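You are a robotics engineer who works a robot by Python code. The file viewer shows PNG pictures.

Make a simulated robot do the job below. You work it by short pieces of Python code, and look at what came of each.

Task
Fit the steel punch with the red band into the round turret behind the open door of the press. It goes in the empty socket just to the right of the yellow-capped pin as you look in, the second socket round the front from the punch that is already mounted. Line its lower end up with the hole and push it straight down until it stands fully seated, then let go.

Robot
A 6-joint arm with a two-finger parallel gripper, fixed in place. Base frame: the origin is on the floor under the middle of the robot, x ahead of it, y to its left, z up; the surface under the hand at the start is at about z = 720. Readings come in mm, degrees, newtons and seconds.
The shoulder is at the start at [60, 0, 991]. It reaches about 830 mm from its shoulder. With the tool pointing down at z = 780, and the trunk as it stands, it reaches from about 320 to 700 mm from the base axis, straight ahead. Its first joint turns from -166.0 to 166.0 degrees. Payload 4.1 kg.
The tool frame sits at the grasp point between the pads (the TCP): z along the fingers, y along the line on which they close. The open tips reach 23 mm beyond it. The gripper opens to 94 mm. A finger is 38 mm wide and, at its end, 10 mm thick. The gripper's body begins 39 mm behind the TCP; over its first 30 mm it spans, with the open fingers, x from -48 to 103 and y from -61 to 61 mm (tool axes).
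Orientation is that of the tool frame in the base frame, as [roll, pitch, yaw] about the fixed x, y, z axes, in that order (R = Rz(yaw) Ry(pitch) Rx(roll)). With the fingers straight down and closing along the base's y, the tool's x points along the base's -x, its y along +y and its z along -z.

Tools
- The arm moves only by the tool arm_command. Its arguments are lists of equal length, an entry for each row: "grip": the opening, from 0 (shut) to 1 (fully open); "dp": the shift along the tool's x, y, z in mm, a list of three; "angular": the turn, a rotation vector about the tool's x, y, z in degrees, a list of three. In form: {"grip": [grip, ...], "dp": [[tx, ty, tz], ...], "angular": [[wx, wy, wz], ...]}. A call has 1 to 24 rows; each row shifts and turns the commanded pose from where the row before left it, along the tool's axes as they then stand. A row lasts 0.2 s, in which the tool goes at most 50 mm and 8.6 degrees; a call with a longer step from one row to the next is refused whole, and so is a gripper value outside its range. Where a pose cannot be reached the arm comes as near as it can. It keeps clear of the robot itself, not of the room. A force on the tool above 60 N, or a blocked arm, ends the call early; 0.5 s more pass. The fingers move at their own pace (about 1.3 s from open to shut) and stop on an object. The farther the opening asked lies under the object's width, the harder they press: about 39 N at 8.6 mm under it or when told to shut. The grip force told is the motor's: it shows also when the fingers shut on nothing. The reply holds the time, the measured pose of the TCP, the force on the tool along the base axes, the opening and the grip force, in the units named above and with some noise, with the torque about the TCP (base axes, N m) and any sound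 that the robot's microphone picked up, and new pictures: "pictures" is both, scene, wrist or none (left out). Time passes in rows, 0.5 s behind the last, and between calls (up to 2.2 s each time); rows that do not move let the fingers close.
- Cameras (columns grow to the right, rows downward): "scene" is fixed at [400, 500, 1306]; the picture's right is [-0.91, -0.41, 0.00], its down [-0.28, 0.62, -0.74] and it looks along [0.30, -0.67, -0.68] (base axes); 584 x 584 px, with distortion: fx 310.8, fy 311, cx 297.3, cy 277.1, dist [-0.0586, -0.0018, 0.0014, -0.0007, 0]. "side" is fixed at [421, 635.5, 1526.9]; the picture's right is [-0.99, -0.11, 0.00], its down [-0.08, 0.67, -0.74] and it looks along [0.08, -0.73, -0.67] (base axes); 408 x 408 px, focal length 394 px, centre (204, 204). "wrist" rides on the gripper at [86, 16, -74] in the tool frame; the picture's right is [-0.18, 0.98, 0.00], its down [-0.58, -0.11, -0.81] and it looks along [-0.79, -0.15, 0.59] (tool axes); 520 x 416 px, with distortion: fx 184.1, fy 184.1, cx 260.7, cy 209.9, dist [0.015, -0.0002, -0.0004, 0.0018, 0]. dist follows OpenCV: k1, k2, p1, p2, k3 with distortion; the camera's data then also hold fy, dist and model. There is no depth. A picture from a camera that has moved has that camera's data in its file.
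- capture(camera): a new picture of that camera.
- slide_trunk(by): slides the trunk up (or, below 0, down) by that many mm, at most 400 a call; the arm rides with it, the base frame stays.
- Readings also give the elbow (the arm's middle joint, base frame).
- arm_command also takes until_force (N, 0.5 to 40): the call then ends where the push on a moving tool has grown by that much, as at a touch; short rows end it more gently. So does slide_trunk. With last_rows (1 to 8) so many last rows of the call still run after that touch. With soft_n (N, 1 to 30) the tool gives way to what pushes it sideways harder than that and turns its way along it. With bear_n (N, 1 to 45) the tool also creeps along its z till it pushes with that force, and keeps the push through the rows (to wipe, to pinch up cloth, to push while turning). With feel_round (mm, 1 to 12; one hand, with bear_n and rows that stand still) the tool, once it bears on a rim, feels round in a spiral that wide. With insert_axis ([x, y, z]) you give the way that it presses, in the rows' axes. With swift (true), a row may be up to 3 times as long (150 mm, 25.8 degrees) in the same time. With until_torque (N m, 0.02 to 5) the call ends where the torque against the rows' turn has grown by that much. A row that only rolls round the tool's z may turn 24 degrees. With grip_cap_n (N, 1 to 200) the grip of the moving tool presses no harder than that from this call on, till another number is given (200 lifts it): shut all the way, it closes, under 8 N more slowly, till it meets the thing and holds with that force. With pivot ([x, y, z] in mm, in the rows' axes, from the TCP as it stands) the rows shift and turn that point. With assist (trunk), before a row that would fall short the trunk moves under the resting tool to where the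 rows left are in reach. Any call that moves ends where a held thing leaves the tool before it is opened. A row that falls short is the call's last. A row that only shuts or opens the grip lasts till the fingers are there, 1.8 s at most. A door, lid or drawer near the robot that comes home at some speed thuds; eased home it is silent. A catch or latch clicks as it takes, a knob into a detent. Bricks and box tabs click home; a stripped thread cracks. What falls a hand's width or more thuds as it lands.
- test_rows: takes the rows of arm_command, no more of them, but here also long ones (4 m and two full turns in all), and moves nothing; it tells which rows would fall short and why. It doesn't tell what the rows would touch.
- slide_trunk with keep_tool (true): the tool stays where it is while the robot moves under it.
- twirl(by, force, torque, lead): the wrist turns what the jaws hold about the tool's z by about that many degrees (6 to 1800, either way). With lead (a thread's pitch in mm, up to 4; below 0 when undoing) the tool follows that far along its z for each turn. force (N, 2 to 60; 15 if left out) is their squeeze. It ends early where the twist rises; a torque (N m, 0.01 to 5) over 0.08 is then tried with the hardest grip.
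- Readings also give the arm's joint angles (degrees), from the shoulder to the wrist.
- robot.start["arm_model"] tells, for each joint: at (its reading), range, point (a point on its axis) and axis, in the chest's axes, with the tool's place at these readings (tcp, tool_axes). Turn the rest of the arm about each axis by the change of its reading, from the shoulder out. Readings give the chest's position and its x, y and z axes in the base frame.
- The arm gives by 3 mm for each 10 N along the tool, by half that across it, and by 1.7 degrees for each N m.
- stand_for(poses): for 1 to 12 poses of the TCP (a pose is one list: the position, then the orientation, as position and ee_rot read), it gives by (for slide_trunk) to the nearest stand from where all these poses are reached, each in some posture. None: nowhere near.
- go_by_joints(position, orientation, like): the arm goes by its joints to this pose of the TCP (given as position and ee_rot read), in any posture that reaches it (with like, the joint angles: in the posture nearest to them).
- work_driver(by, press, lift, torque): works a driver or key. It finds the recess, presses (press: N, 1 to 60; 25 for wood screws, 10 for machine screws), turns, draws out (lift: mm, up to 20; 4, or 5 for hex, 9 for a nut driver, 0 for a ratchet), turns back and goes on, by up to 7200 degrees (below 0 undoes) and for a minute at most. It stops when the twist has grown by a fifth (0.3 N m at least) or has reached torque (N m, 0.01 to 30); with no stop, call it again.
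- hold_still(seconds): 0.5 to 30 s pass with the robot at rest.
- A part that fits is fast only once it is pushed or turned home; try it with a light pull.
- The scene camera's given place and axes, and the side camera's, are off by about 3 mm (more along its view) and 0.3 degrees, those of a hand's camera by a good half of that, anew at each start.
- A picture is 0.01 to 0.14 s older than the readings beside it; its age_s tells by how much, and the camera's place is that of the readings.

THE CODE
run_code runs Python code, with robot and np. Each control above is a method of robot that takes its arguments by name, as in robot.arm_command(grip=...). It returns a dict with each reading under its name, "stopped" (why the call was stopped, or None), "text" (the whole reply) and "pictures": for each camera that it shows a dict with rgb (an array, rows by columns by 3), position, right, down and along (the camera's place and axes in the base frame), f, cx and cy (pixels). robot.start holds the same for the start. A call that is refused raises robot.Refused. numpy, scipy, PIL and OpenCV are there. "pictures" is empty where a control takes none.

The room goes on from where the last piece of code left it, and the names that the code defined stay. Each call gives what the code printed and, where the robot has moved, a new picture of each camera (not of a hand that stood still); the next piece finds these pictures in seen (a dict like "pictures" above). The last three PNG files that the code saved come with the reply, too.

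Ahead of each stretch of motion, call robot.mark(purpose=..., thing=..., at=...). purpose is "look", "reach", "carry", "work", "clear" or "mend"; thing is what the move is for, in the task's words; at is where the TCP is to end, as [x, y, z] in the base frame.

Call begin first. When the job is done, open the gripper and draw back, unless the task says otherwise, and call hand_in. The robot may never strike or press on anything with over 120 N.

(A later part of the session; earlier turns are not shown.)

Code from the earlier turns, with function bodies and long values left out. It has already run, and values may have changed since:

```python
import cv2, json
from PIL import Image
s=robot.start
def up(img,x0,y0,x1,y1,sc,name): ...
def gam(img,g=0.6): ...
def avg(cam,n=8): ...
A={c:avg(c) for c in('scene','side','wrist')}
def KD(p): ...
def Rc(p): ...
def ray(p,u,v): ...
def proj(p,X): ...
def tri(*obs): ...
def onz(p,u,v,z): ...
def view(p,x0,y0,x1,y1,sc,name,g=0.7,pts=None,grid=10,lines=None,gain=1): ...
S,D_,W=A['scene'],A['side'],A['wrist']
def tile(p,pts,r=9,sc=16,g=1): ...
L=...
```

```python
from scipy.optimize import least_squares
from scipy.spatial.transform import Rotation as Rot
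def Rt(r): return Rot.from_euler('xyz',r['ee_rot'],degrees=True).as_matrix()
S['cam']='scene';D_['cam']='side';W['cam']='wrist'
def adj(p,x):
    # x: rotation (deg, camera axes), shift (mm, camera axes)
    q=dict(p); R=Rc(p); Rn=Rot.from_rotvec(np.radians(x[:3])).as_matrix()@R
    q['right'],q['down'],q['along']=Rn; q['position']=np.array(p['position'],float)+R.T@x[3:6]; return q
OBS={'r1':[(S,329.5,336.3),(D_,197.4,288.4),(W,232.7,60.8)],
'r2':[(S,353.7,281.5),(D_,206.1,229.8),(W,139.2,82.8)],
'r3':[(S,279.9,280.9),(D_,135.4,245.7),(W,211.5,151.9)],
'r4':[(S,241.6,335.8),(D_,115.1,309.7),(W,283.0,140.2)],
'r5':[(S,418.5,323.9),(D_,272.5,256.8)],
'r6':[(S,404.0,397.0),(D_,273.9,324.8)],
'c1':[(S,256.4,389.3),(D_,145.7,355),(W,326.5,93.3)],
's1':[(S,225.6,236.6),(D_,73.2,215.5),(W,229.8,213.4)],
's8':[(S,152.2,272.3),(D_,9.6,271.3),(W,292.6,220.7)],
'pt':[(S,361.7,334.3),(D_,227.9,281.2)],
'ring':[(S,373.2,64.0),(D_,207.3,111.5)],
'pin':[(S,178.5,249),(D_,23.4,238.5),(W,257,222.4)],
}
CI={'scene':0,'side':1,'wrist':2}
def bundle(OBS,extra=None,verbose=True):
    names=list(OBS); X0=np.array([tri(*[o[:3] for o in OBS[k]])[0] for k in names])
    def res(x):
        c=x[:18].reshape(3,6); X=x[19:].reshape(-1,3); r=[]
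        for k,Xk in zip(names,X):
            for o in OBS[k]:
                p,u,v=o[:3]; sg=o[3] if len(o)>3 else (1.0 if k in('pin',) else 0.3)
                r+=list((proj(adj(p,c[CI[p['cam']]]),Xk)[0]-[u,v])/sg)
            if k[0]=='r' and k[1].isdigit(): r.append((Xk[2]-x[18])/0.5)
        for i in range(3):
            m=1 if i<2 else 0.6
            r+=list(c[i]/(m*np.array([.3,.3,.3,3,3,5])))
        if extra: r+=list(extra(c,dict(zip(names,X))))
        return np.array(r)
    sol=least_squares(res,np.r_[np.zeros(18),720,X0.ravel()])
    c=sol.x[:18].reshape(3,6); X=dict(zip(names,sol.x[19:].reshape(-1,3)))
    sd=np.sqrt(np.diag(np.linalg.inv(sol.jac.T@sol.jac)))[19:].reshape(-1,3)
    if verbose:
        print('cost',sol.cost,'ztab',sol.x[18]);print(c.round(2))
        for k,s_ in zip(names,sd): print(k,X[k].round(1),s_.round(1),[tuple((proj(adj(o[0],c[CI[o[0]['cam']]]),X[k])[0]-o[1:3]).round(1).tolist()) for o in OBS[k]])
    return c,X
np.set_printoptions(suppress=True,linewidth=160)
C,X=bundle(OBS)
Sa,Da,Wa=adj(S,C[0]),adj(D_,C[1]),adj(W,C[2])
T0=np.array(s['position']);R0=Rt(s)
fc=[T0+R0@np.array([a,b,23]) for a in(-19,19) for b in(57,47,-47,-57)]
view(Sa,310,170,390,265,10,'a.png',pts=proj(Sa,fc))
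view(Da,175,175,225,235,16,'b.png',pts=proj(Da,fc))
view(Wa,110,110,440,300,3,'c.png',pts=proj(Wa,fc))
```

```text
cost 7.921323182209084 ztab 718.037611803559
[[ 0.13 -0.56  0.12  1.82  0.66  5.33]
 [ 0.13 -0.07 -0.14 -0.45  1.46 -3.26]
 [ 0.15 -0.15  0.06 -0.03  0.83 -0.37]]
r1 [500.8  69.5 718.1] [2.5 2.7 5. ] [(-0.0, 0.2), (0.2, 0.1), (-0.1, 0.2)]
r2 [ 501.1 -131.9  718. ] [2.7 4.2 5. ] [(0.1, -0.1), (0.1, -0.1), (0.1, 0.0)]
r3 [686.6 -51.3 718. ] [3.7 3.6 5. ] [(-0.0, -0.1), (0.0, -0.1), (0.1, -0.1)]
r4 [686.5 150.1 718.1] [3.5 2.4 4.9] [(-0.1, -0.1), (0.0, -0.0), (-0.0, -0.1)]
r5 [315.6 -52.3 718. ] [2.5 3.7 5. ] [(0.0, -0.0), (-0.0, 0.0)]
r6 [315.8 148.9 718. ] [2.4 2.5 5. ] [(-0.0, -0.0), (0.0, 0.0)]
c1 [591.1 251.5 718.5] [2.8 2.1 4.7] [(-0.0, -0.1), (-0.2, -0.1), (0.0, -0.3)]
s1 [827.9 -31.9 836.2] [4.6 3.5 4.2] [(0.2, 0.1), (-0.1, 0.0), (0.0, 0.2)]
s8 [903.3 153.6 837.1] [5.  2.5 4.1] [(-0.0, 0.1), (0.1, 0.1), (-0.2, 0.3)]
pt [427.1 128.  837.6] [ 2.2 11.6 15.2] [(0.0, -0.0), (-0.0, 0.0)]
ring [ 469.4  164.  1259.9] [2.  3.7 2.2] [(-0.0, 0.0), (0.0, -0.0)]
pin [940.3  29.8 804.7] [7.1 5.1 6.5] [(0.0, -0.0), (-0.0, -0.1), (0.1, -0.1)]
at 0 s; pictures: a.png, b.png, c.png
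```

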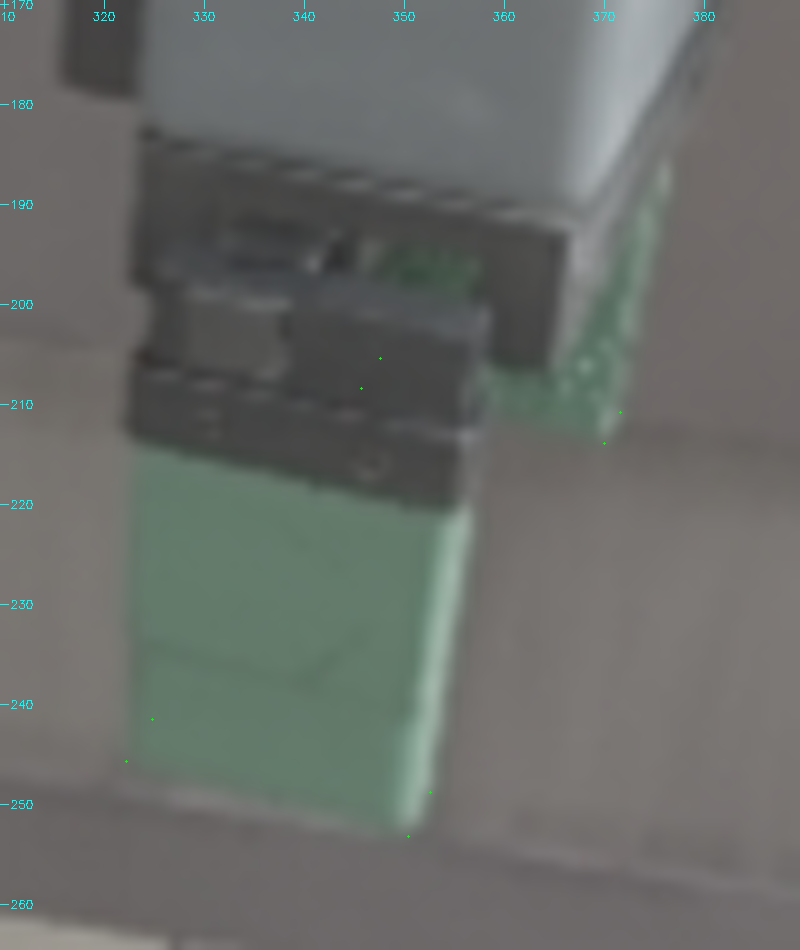

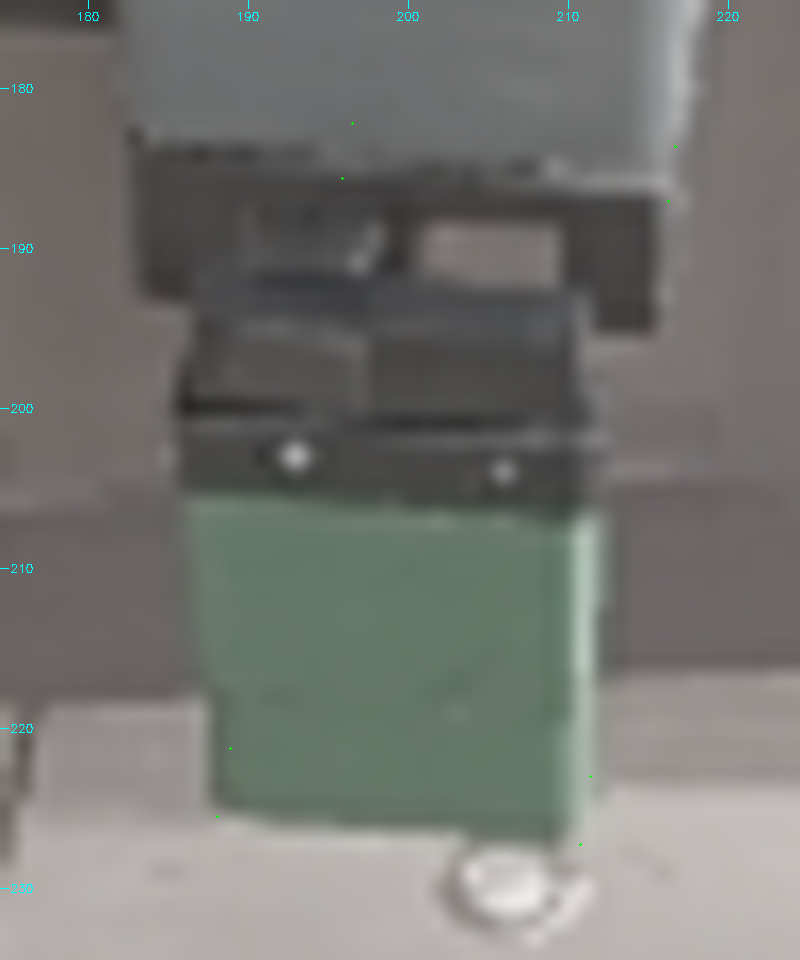

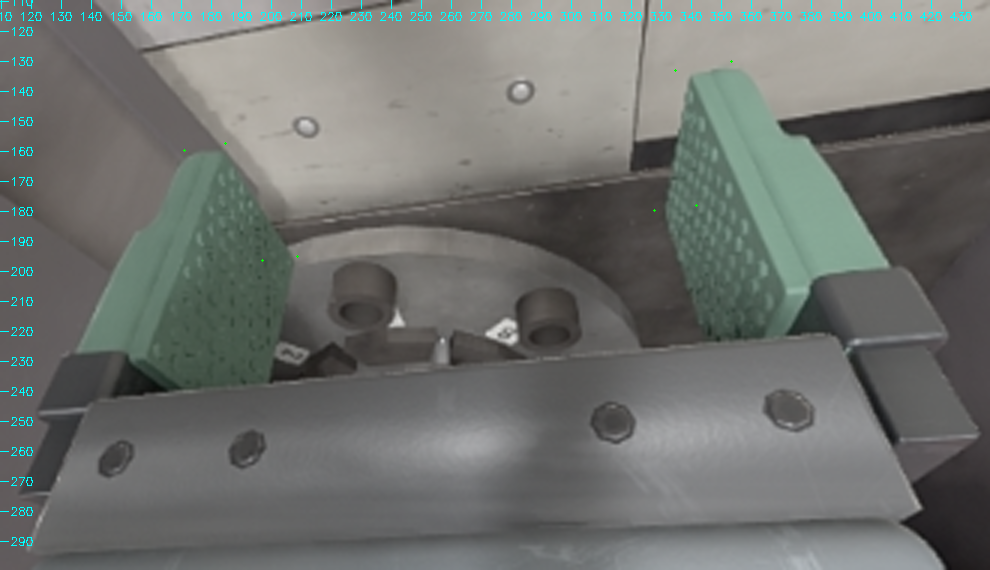

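```python
def circ(c,r,n=48):
    t=np.linspace(0,2*np.pi,n,endpoint=False); return np.array(c)+np.c_[r*np.cos(t),r*np.sin(t),0*t]
s1=X['s1']
pts=np.vstack([circ(s1,21),circ(s1,33),circ(s1-[0,0,40],33)])
view(Sa,205,222,255,267,20,'a.png',pts=proj(Sa,pts))
view(Da,50,198,100,243,20,'b.png',pts=proj(Da,pts))
view(Wa,210,190,250,225,20,'c.png',pts=proj(Wa,pts))
print('frame bottom',onz(Sa,263.5,248,718),onz(Sa,275,250,718),onz(Da,111,216.5,718))
print('table far edge',onz(Sa,178,354.5,718),onz(Da,59,346,718))
print('lintel right',tri((Sa,251.5,61.5),(Da,76.5,59)))
def onx(p,u,v,x):
    o,d=ray(p,u,v); return o+d*(x-o[0])/d[0]
def ony(p,u,v,y):
    o,d=ray(p,u,v); return o+d*(y-o[1])/d[1]
for x in(700,720,740,760,780):
    print(x,onx(Sa,0,137,x).round(),onx(Sa,128,95.5,x).round(),onx(Sa,258,59,x).round(),onx(Da,0,146,x).round(),onx(Da,40,100,x).round())
print('cap',tri((Sa,161.5,196.3),(Da,1,190.5)))
```

```text
frame bottom [ 797.12762261 -162.66699868  718.        ] [ 760.31037062 -168.20985072  718.        ] [ 785.00467359 -154.70360965  718.        ]
table far edge [787.47016984 251.33775653 718.        ] [783.42005339 252.06966379 718.        ]
lintel right (array([ 752.4,  -92.9, 1216. ]), [2.5, 2.5])
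700 [ 700.  374. 1231.] [ 700.  244. 1230.] [ 700.  -30. 1230.] [ 700.  283. 1268.] [ 700.  171. 1268.]
720 [ 720.  366. 1226.] [ 720.  227. 1225.] [ 720.  -65. 1226.] [ 720.  258. 1249.] [ 720.  138. 1249.]
740 [ 740.  357. 1221.] [ 740.  210. 1220.] [ 740. -101. 1221.] [ 740.  232. 1230.] [ 740.  104. 1230.]
760 [ 760.  349. 1217.] [ 760.  193. 1216.] [ 760. -136. 1216.] [ 760.  207. 1212.] [ 760.   70. 1211.]
780 [ 780.  341. 1212.] [ 780.  176. 1211.] [ 780. -171. 1211.] [ 780.  181. 1193.] [ 780.   37. 1193.]
cap (array([945.2,  26.8, 956.5]), [1.4, 1.4])
at 0 s; pictures: a.png, b.png, c.png
```

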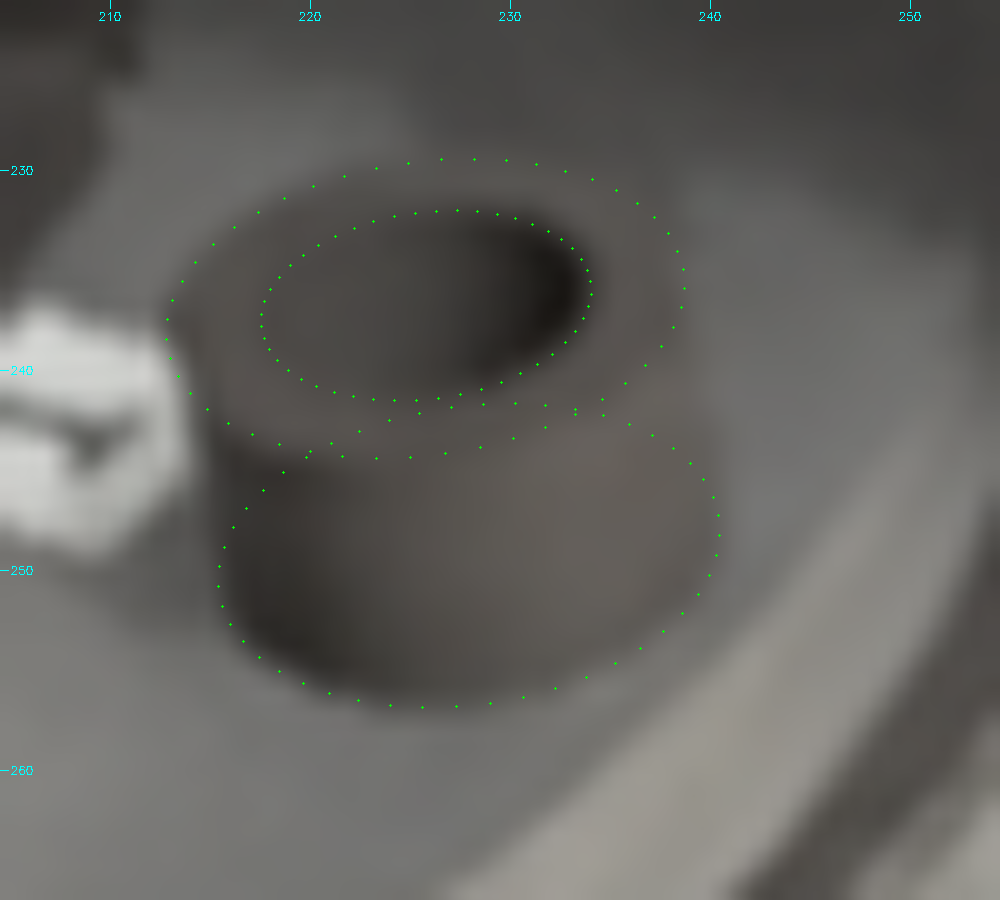

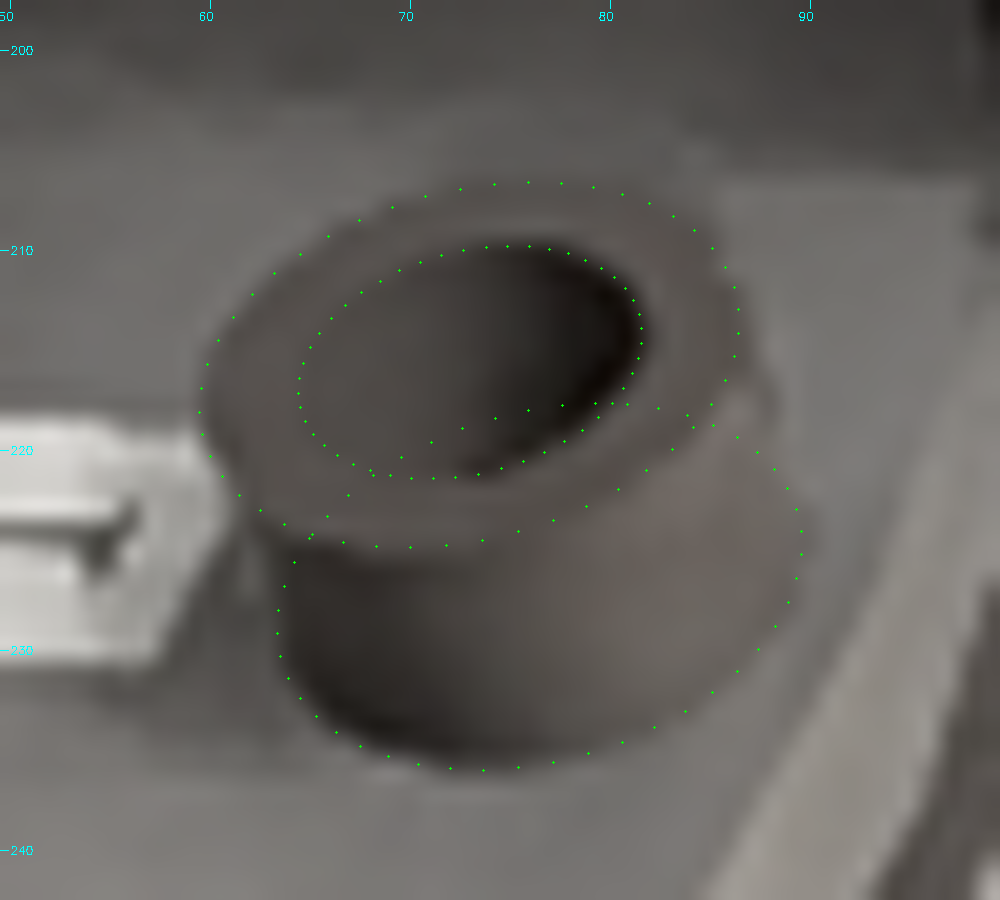

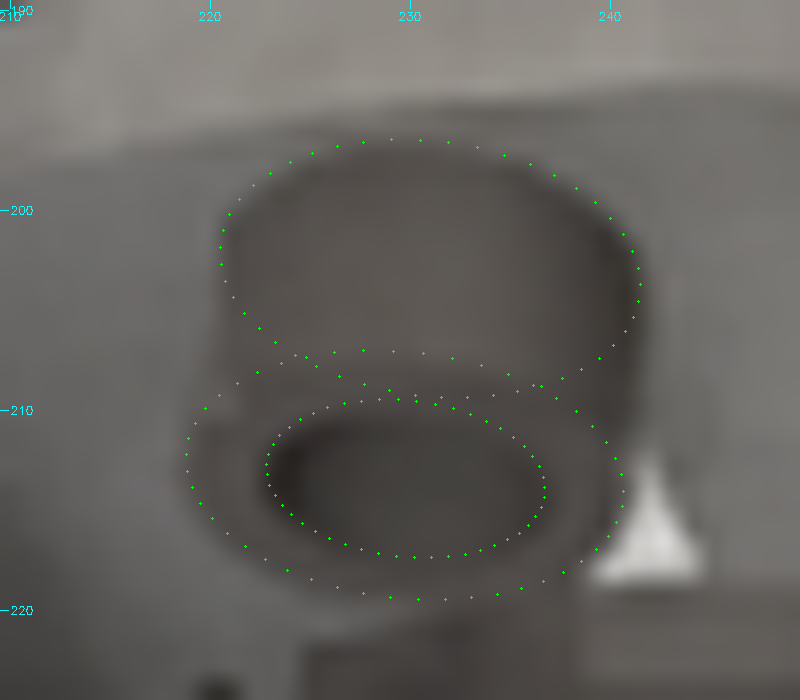

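```python
from scipy.ndimage import map_coordinates
g=W['f32'].mean(2)
ep=[]
for a in np.radians(np.arange(-5,186,10)):
    rr=np.arange(0.75,1.25,0.005)
    u=246.6+15.5*rr*np.cos(a); v=6+23*rr*np.sin(a)
    val=map_coordinates(g,[v,u],order=3); i=val.argmin(); ep.append((u[i],v[i]))
ep=np.array(ep)
def rs(x):
    r=[np.linalg.norm(onz(Wa,u,v,x[2])[:2]-x[:2])-x[3] for u,v in ep]
    return np.r_[np.array(r),(proj(Sa,x[:3])[0]-[361.7,334.3])*3,(proj(Da,x[:3])[0]-[227.9,281.2])*3]
sol=least_squares(rs,[427,128,838,19]);print(sol.x,sol.fun.round(2))
pt=sol.x[:3];pr=sol.x[3]
pts=np.vstack([circ(pt,pr),circ([pt[0],pt[1],718],pr-2)])
view(Sa,335,320,385,385,14,'a.png',g=1,pts=proj(Sa,pts))
view(Da,205,265,255,330,14,'b.png',g=1,pts=proj(Da,pts))
view(Sa,170,110,230,205,10,'c.png',g=0.5)
```

```text
[427.41318565 120.66777915 828.11982275  19.22631761] [ 0.77 -0.27 -0.14  0.01 -0.12 -0.2  -0.13 -0.21  0.17 -0.15  0.06 -0.07 -0.04  0.35  0.02  0.34  0.15  0.18 -0.23 -0.49  0.39  0.28 -0.46 -0.24]
at 0 s; pictures: a.png, b.png, c.png
```

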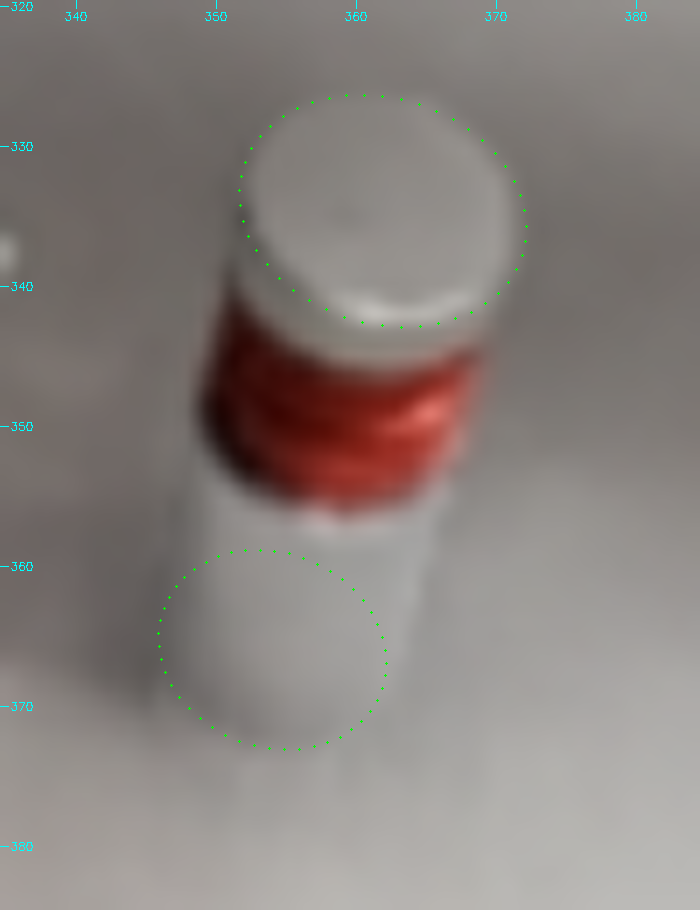

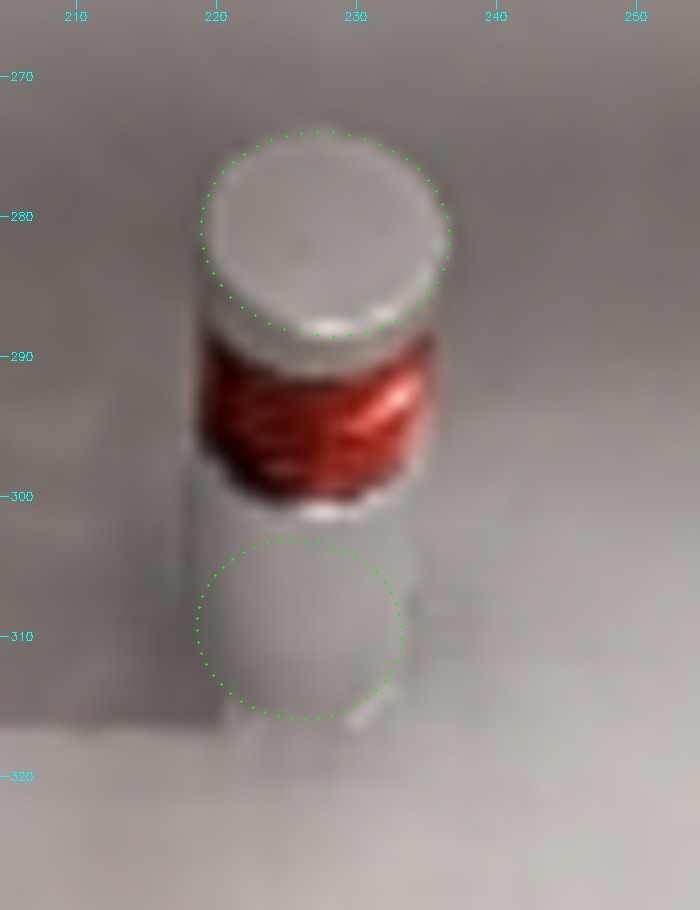

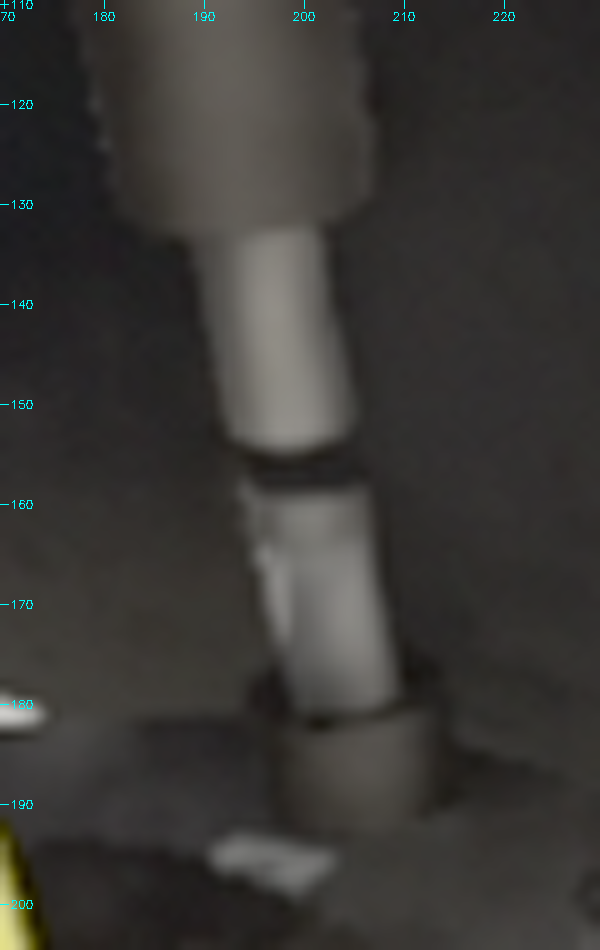

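```python
print('table corner',onz(Sa,568,514,718).round(), 'box corners',tri((Sa,500,294),(Da,333,217)),tri((Sa,505,418),(Da,351,319)))
print('mounted top',ony(Sa,199.8,155.8,-291).round(),'socket top',ony(Sa,204,178.6,-291).round())
am=s['arm_model']
def fk(q,chest=np.array(s['chest position'])):
    p=np.array(am['tcp'],float);R=np.array(am['tool_axes'],float).T
    for i in reversed(range(7)):
        ax=np.array(am['axis'][i],float)
        if np.linalg.norm(ax)<.5: continue
        M=Rot.from_rotvec(ax/np.linalg.norm(ax)*np.radians(q[i]-am['at'][i])).as_matrix()
        o=np.array(am['point'][i]);p=o+M@(p-o);R=M@R
    return p+chest,R
print(fk(am['at']))
def Rtool(tilt,yaw):
    return Rot.from_euler('z',yaw,degrees=True).as_matrix()@Rot.from_euler('y',-tilt,degrees=True).as_matrix()@np.diag([-1.,1,-1])
def eul(R): return Rot.from_matrix(R).as_euler('xyz',degrees=True).round(2).tolist()
def ryaw(p): return np.degrees(np.arctan2(p[1],p[0]-60.5))
for t in(48,50,52,55,60):
    ps=[[427.4,120.7,806]+eul(Rtool(t,18.2)),[828,-32,945]+eul(Rtool(t,-2.4)),[828,-32,875]+eul(Rtool(t,-2.4))]
    print(t,robot.stand_for(poses=ps)['text'])
```

```text
table corner [ 23. 251. 718.] box corners (array([177.8, -98.2, 835.9]), [0.1, 0.1]) (array([180.8, 193.3, 838.1]), [1.0, 1.0])
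mounted top [1087. -291.  915.] socket top [1088. -291.  835.]
(array([ 480. ,  127.7, 1070. ]), array([[-1.    ,  0.0001,  0.    ],
       [ 0.0001,  1.    ,  0.0007],
       [ 0.    ,  0.0007, -1.    ]]))
48 by: None
50 by: None
52 by: None
55 by: None
60 by: None
at 0 s; pictures: scene, wrist, side
```

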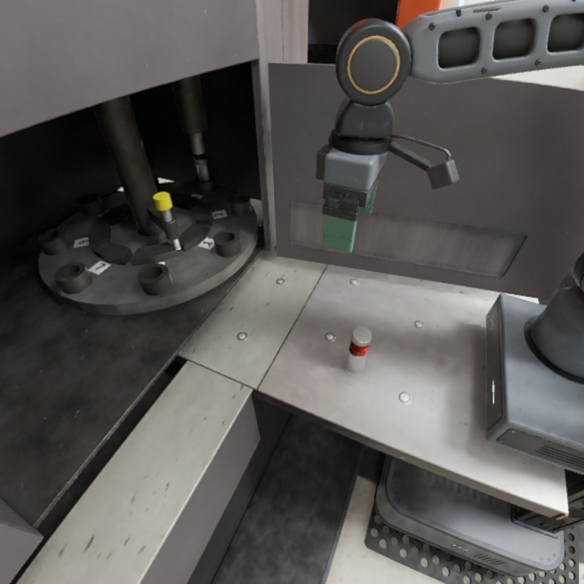

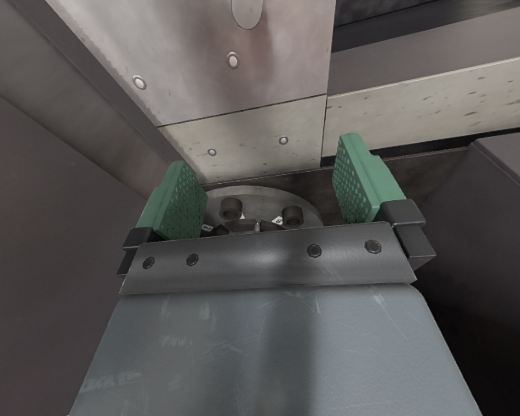

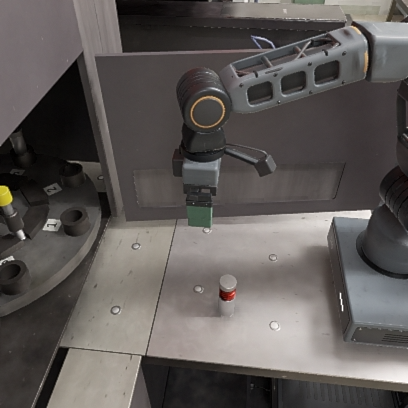

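```python
for t in(30,40,50,60,70,80,90):
    ps=[[427.4,120.7,806]+eul(Rtool(t,18.2)),[828,-32,945]+eul(Rtool(t,-2.4)),[828,-32,875]+eul(Rtool(t,-2.4))]
    print(t,[robot.stand_for(poses=[p])['text'] for p in ps])
def rows_from(p0,R0,poses):
    dp=[];an=[];p=np.array(p0,float);R=R0
    for q,Q in poses:
        dp.append((R.T@(np.array(q)-p)).round(3).tolist());an.append(np.degrees(Rot.from_matrix(R.T@Q).as_rotvec()).round(3).tolist());p=np.array(q,float);R=Q
    return dp,an
for t in (50,60,70):
    dp,an=rows_from(T0,R0,[([828,-32,945],Rtool(t,-2.4)),([828,-32,875],Rtool(t,-2.4))])
    print(t,robot.test_rows(grip=[1]*2,dp=dp,angular=an)['text'])
    dp,an=rows_from(T0,R0,[([427.4,120.7,806],Rtool(t,18.2))])
    print(t,robot.test_rows(grip=[1],dp=dp,angular=an)['text'])
```

```text
30 ['by: 0.0', 'by: None', 'by: None']
40 ['by: 0.0', 'by: None', 'by: None']
50 ['by: 0.0', 'by: None', 'by: None']
60 ['by: 100.0', 'by: 0.0', 'by: 0.0']
70 ['by: 100.0', 'by: 0.0', 'by: 0.0']
80 ['by: 0.0', 'by: 0.0', 'by: -100.0']
solution.py:74: UserWarning: Gimbal lock detected. Setting third angle to zero since it is not possible to uniquely determine all angles.
90 ['by: 0.0', 'by: 0.0', 'by: -100.0']
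50 every row is in reach
50 would fall short: row 1 (row 1: the arm can't take that pose from this posture; short by 95.0 mm and 18.0 degrees; another posture of the arm reaches the last pose; with assist the robot looks for a place from which the rows are in reach)
60 every row is in reach
60 would fall short: row 1 (row 1: the arm can't take that pose from this posture; short by 114.0 mm and 25.0 degrees; the last pose is in reach with the trunk moved by 50.0 mm; with assist the robot looks for a place from which the rows are in reach)
70 would fall short: row 1, 2 (row 1: the arm can't take that pose from this posture; short by 54.0 mm and 10.0 degrees; another posture of the arm reaches the last pose; with assist the robot looks for a place from which the rows are in reach)
70 would fall short: row 1 (row 1: the arm can't take that pose from this posture; short by 130.0 mm and 33.0 degrees; the last pose is in reach with the trunk moved by 50.0 mm; with assist the robot looks for a place from which the rows are in reach)
at 0 s; pictures: scene, wrist, side
```

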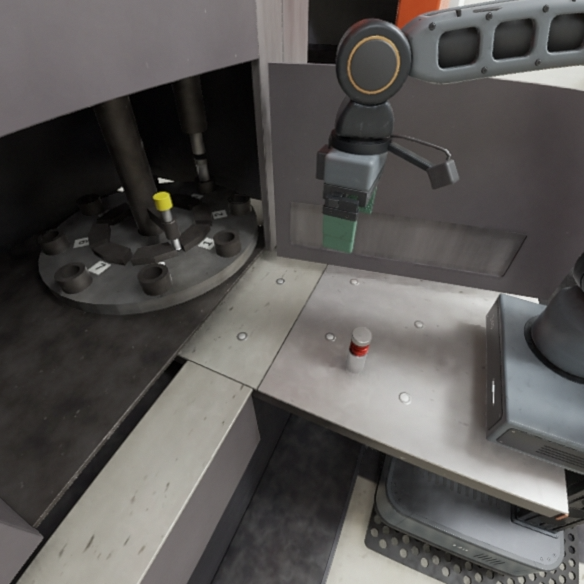

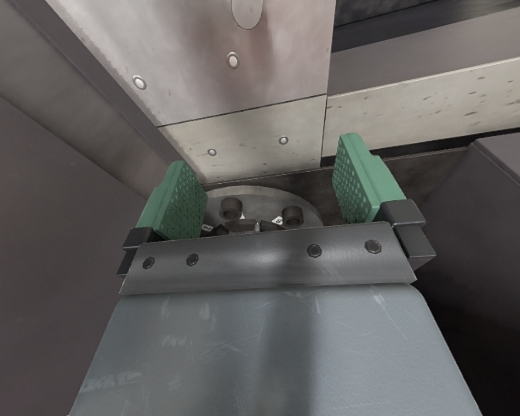

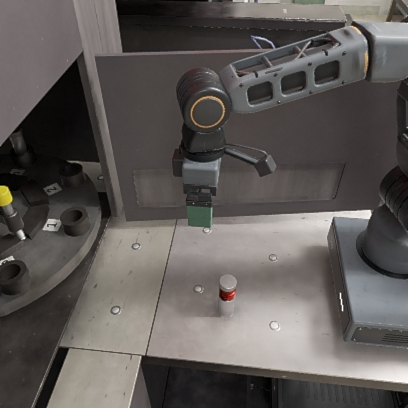

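```python
def ik(p,R,q0):
    idx=[0,1,3,4,5,6]
    def f(x):
        q=np.zeros(7);q[idx]=x;a,B=fk(q)
        return np.r_[a+[-.6,1.2,11.6]-p,200*Rot.from_matrix(B@R.T).as_rotvec()]
    so=least_squares(f,np.array(q0)[idx]);q=np.zeros(7);q[idx]=so.x;return q,np.abs(so.fun).max()
for t in (46,50,54):
  for x in (840,850,860,880):
    dp,an=rows_from(T0,R0,[([800,-32,945],Rtool(t,-4)),([x,-32,945],Rtool(t,-4)),([x,-32,875],Rtool(t,-4))])
    print(t,x,robot.test_rows(grip=[1]*3,dp=dp,angular=an)['text'][:150])
for t in(48,50,52,54):
  for yw in(-2.4,-10,-18):
    print(t,yw,[ik(np.array([828,-32,z]),Rtool(t,yw),[2,55,0,45,0,20,0])[0].round().tolist() for z in(940,880)])
for yw in(-15,-25,-35,50,60):
    q=np.array(am['at']);out=[]
    for a in np.linspace(0,1,21)[1:]:
        q,e=ik(T0+a*(np.array([427.4,120.7,806])-T0),Rtool(51*a,yw*min(1,a*1.4)),q);out.append(q)
    out=np.array(out);print(yw,q.round(),'minq5',out[:,5].min().round(),'maxstep',np.abs(np.diff(out,axis=0)).max(0).round())
```

```text
46 840 would fall short: row 2 (row 2: the arm is stretched; short by 4.0 mm and 0.0 degrees; another posture of the arm reaches the last pose; with assist t
46 850 would fall short: row 2, 3 (row 2: the arm is stretched; short by 14.0 mm and 0.0 degrees; no clear posture reaches the last pose from here; with assi
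46 860 would fall short: row 2, 3 (row 2: the arm is stretched; short by 24.0 mm and 0.0 degrees; no clear posture reaches the last pose from here; with assi
46 880 would fall short: row 2, 3 (row 2: the arm is stretched; short by 44.0 mm and 0.0 degrees; no clear posture reaches the last pose from here; with assi
50 840 every row is in reach
50 850 would fall short: row 2 (row 2: the arm is stretched; short by 4.0 mm and 0.0 degrees; another posture of the arm reaches the last pose; with assist t
50 860 would fall short: row 2, 3 (row 2: the arm is stretched; short by 14.0 mm and 0.0 degrees; no clear posture reaches the last pose from here; with assi
50 880 would fall short: row 2, 3 (row 2: the arm is stretched; short by 34.0 mm and 0.0 degrees; no clear posture reaches the last pose from here; with assi
54 840 every row is in reach
54 850 every row is in reach
54 860 would fall short: row 2, 3 (row 2: the arm is stretched; short by 6.0 mm and 0.0 degrees; no clear posture reaches the last pose from here; with assis
54 880 would fall short: row 2, 3 (row 2: the arm is stretched; short by 26.0 mm and 0.0 degrees; no clear posture reaches the last pose from here; with assi
48 -2.4 [[2.0, 66.0, 0.0, 36.0, -0.0, 30.0, -0.0], [2.0, 70.0, 0.0, 38.0, -0.0, 23.0, -0.0]]
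48 -10 [[1.0, 67.0, 0.0, 35.0, -13.0, 31.0, 18.0], [1.0, 71.0, 0.0, 37.0, -16.0, 25.0, 21.0]]
48 -18 [[-1.0, 69.0, 0.0, 31.0, -24.0, 36.0, 32.0], [-1.0, 73.0, 0.0, 33.0, -28.0, 30.0, 38.0]]
50 -2.4 [[2.0, 65.0, 0.0, 40.0, -0.0, 25.0, -0.0], [2.0, 69.0, 0.0, 41.0, -0.0, 19.0, -0.0]]
50 -10 [[1.0, 65.0, 0.0, 39.0, -16.0, 27.0, 20.0], [1.0, 70.0, 0.0, 40.0, -20.0, 21.0, 24.0]]
50 -18 [[-1.0, 67.0, 0.0, 35.0, -28.0, 32.0, 36.0], [-1.0, 72.0, 0.0, 37.0, -33.0, 27.0, 43.0]]
52 -2.4 [[2.0, 63.0, 0.0, 43.0, -0.0, 22.0, -0.0], [2.0, 68.0, 0.0, 44.0, -0.0, 16.0, -0.0]]
52 -10 [[1.0, 64.0, 0.0, 42.0, -19.0, 24.0, 23.0], [1.0, 69.0, 0.0, 43.0, -24.0, 18.0, 29.0]]
52 -18 [[-1.0, 66.0, 0.0, 38.0, -32.0, 29.0, 40.0], [-1.0, 71.0, 0.0, 40.0, -39.0, 24.0, 48.0]]
54 -2.4 [[2.0, 62.0, 0.0, 46.0, -0.0, 18.0, -0.0], [2.0, 68.0, 0.0, 46.0, -0.0, 12.0, -0.0]]
54 -10 [[1.0, 63.0, 0.0, 45.0, -22.0, 20.0, 27.0], [1.0, 68.0, 0.0, 45.0, -31.0, 15.0, 35.0]]
54 -18 [[-1.0, 65.0, 0.0, 41.0, -37.0, 26.0, 45.0], [-1.0, 70.0, 0.0, 42.0, -46.0, 22.0, 55.0]]
-15 [ -34.   33.    0.  139. -126.   46.  172.] minq5 23.0 maxstep [ 1.  4.  0.  4. 14.  5. 16.]
-25 [ -36.   34.    0.  136. -110.   47.  167.] minq5 29.0 maxstep [ 1.  4.  0.  4. 10.  5. 13.]
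-35 [-38.  35.   0. 131. -96.  48. 163.] minq5 34.0 maxstep [ 1.  4.  0.  4.  8.  5. 11.]
50 [  -3.   32.    0.  140.  128.   46. -172.] minq5 20.0 maxstep [ 2.  4.  0.  4. 17.  6. 21.]
60 [  -0.   33.    0.  136.  112.   46. -168.] minq5 25.0 maxstep [ 2.  4.  0.  4. 13.  5. 17.]
at 0 s; pictures: scene, wrist, side
```

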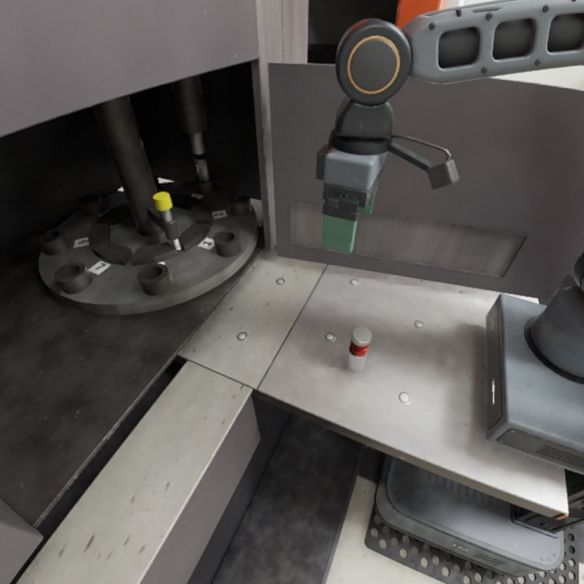

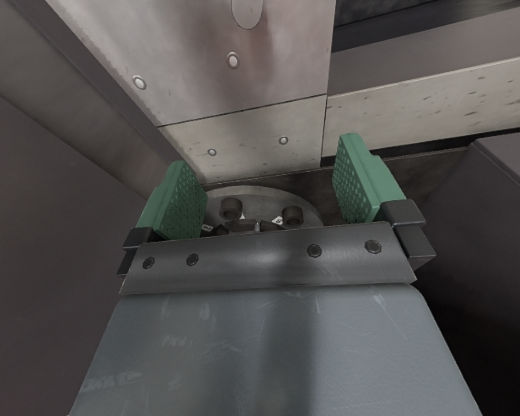

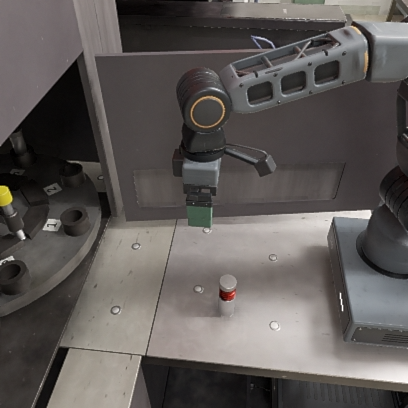

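```python
TILT=52;YG=-36;YS=-10
G=np.array([427.4,120.7,806]);RG=Rtool(TILT,YG)
PRE=G-75*RG[:,2]
def ss(a): return a*a*(3-2*a)
def path1(n):
    out=[]
    for a in ss(np.linspace(0,1,n+1)[1:]):
        c=PRE-40*RG[:,2]+[0,0,40]
        p=(1-a)**2*T0+2*a*(1-a)*c+a*a*PRE
        out.append((p,Rtool(TILT*a,YG*(1-(1-a)**1.4))))
    return out
def jcheck(poses,q):
    out=[np.array(q,float)]
    for p,R in poses:
        q,e=ik(np.array(p),R,q);out.append(q)
    return np.array(out)
full=path1(8)+[(G,RG),(G+[10,-3,70],RG),(np.array([520,100,945]),Rtool(TILT,-34)),(np.array([650,70,950]),Rtool(TILT,-26)),(np.array([760,30,945]),Rtool(TILT,-16)),(np.array([828,-32,940]),Rtool(TILT,YS)),(np.array([828,-32,875]),Rtool(TILT,YS))]
print(jcheck(full,am['at']).round())
dp,an=rows_from(T0,R0,full)
print(robot.test_rows(grip=[1]*len(dp),dp=dp,angular=an)['text'])
dp,an=rows_from(T0,R0,path1(15))
print(np.linalg.norm(dp,axis=1).round(),np.linalg.norm(an,axis=1).round(1))
print(robot.test_rows(grip=[1]*len(dp),dp=dp,angular=an)['text'])
```

```text
[[-17.  12.   0.  91.   0.  77.  17.]
 [-18.  10.   0.  96.  -1.  72.  21.]
 [-22.   5.   0. 109.  -5.  59.  32.]
 [-28.   2.   0. 122. -16.  45.  53.]
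 [-36.   3.   0. 131. -38.  37.  87.]
 [-43.  10.   0. 136. -61.  39. 122.]
 [-47.  18.   0. 136. -73.  46. 142.]
 [-49.  24.   0. 135. -78.  51. 153.]
 [-49.  26.   0. 135. -80.  53. 156.]
 [-39.  36.   0. 131. -95.  50. 163.]
 [-37.  23.   0. 132. -86.  49. 148.]
 [-27.  20.   0. 119. -80.  45. 125.]
 [-16.  33.   0.  97. -79.  32. 106.]
 [ -7.  48.   0.  71. -58.  21.  71.]
 [  1.  64.   0.  42. -19.  24.  23.]
 [  1.  69.   0.  43. -25.  18.  30.]]
every row is in reach
[ 5. 15. 22. 27. 29. 29. 28. 25. 22. 18. 15. 11.  8.  5.  2.] [0.9 2.6 4.  5.  5.8 6.3 6.5 6.4 6.1 5.6 4.9 4.1 3.  1.9 0.7]
every row is in reach
at 0 s; pictures: scene, wrist, side
```

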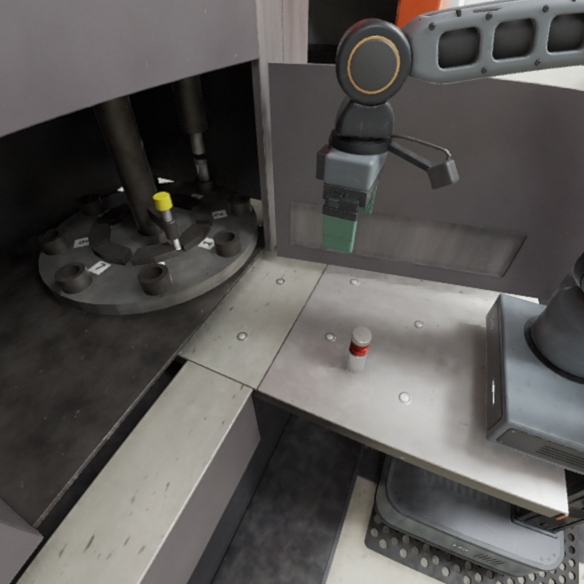

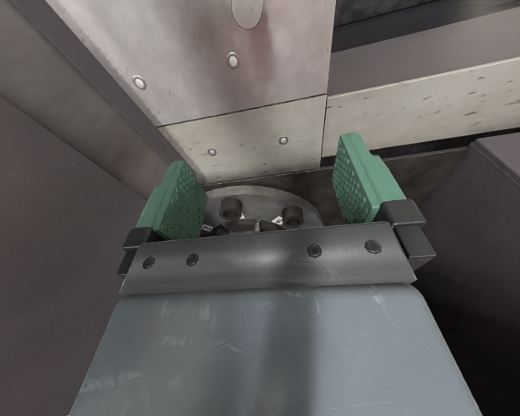

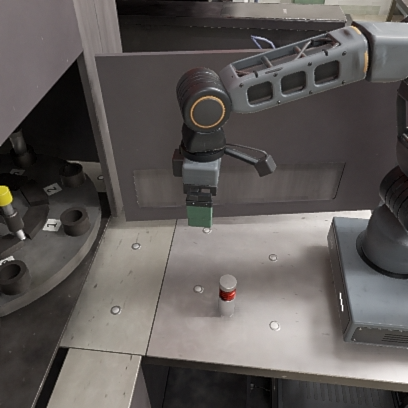

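```python
robot.mark(purpose='reach',thing='steel punch with the red band',at=G.round(1).tolist())
dp,an=rows_from(T0,R0,path1(16))
r=robot.arm_command(grip=[0.8]*len(dp),dp=dp,angular=an)
print(r['text']);print(PRE,eul(RG))
r1=r
B={c:avg(c) for c in('scene','side','wrist')}
for c in B:B[c]['cam']=c
print(robot.capture(camera='wrist')['text'])
```

```text
time: 4.3
position: [378.7, 155.8, 850.8]
ee_rot: [-179.9, 52.1, 144.1]
wrist_force: [-0.3, 0.3, -0.5]
moment: [-0.03, 0.03, 0.01]
gripper_width: 75.4
finger_force: 0.1
joint angles: [-49.0, 26.3, 0.0, 134.8, -80.4, 52.9, 156.1]
elbow: [171.9, 127.5, 1254.5]
joints allow a turn about the tool's z of: [10.0, -320.0]
trunk travel left (down, up): [-421.0, 169.0]
chest position: [1.0, 0.2, 1001.7]
chest axes: [[1.0, 0.0, 0.0], [0.0, 1.0, -0.001], [0.0, 0.001, 1.0]]
[379.58644314 155.43858247 852.17461065] [180.0, 52.0, 144.0]
taken
at 4 s; pictures: scene, wrist, side
```

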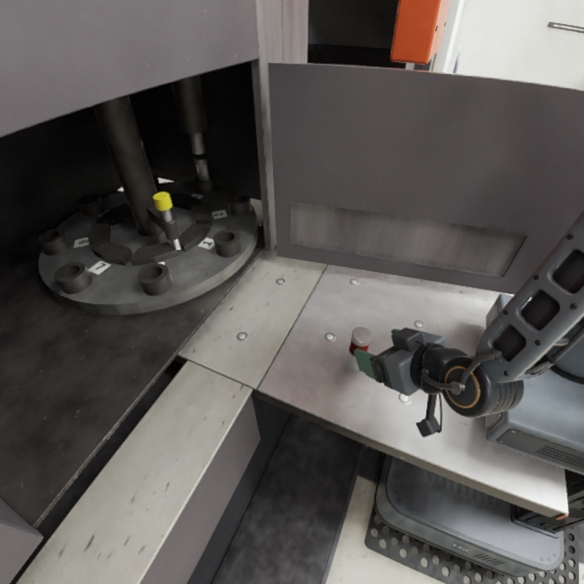

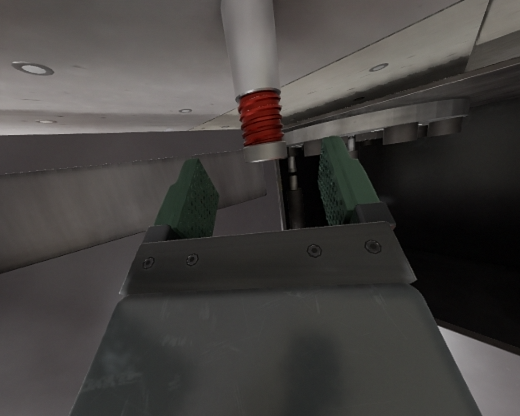

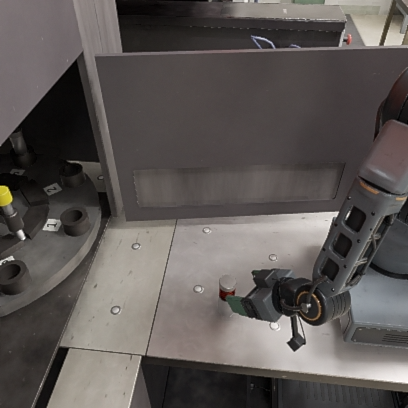

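```python
W1=B['wrist'];W1a=adj(W1,C[2]);print(W1['position'],r['pictures'].keys())
pts=np.vstack([circ(pt,pr),circ(pt-[0,0,12],pr),circ(pt-[0,0,50],17.5),circ([pt[0],pt[1],718],17.5)]+[X[k][None] for k in('r1','r2','r3','r4','r5','s1','s8','c1')])
view(W1a,190,0,330,180,6,'a.png',g=0.7,pts=proj(W1a,pts))
view(W1a,0,0,520,200,3,'b.png',g=0.7,pts=proj(W1a,pts),grid=20)
pp=proj(W1a,[X[k] for k in('r1','r2','r3','r4','r5')]);print(pp)
Image.fromarray(tile(W1,pp[[1,2,3]],r=24,sc=9,g=.7)).save('c.png')
```

```text
[300.4 234.3 828.7] dict_keys([])
[[258.72558272  59.67342362]
 [183.10963652 109.1346608 ]
 [275.05878131 105.74091008]
 [376.29883004  65.72546091]
 [ 29.66077236  65.86521956]]
at 4 s; pictures: a.png, b.png, c.png
```

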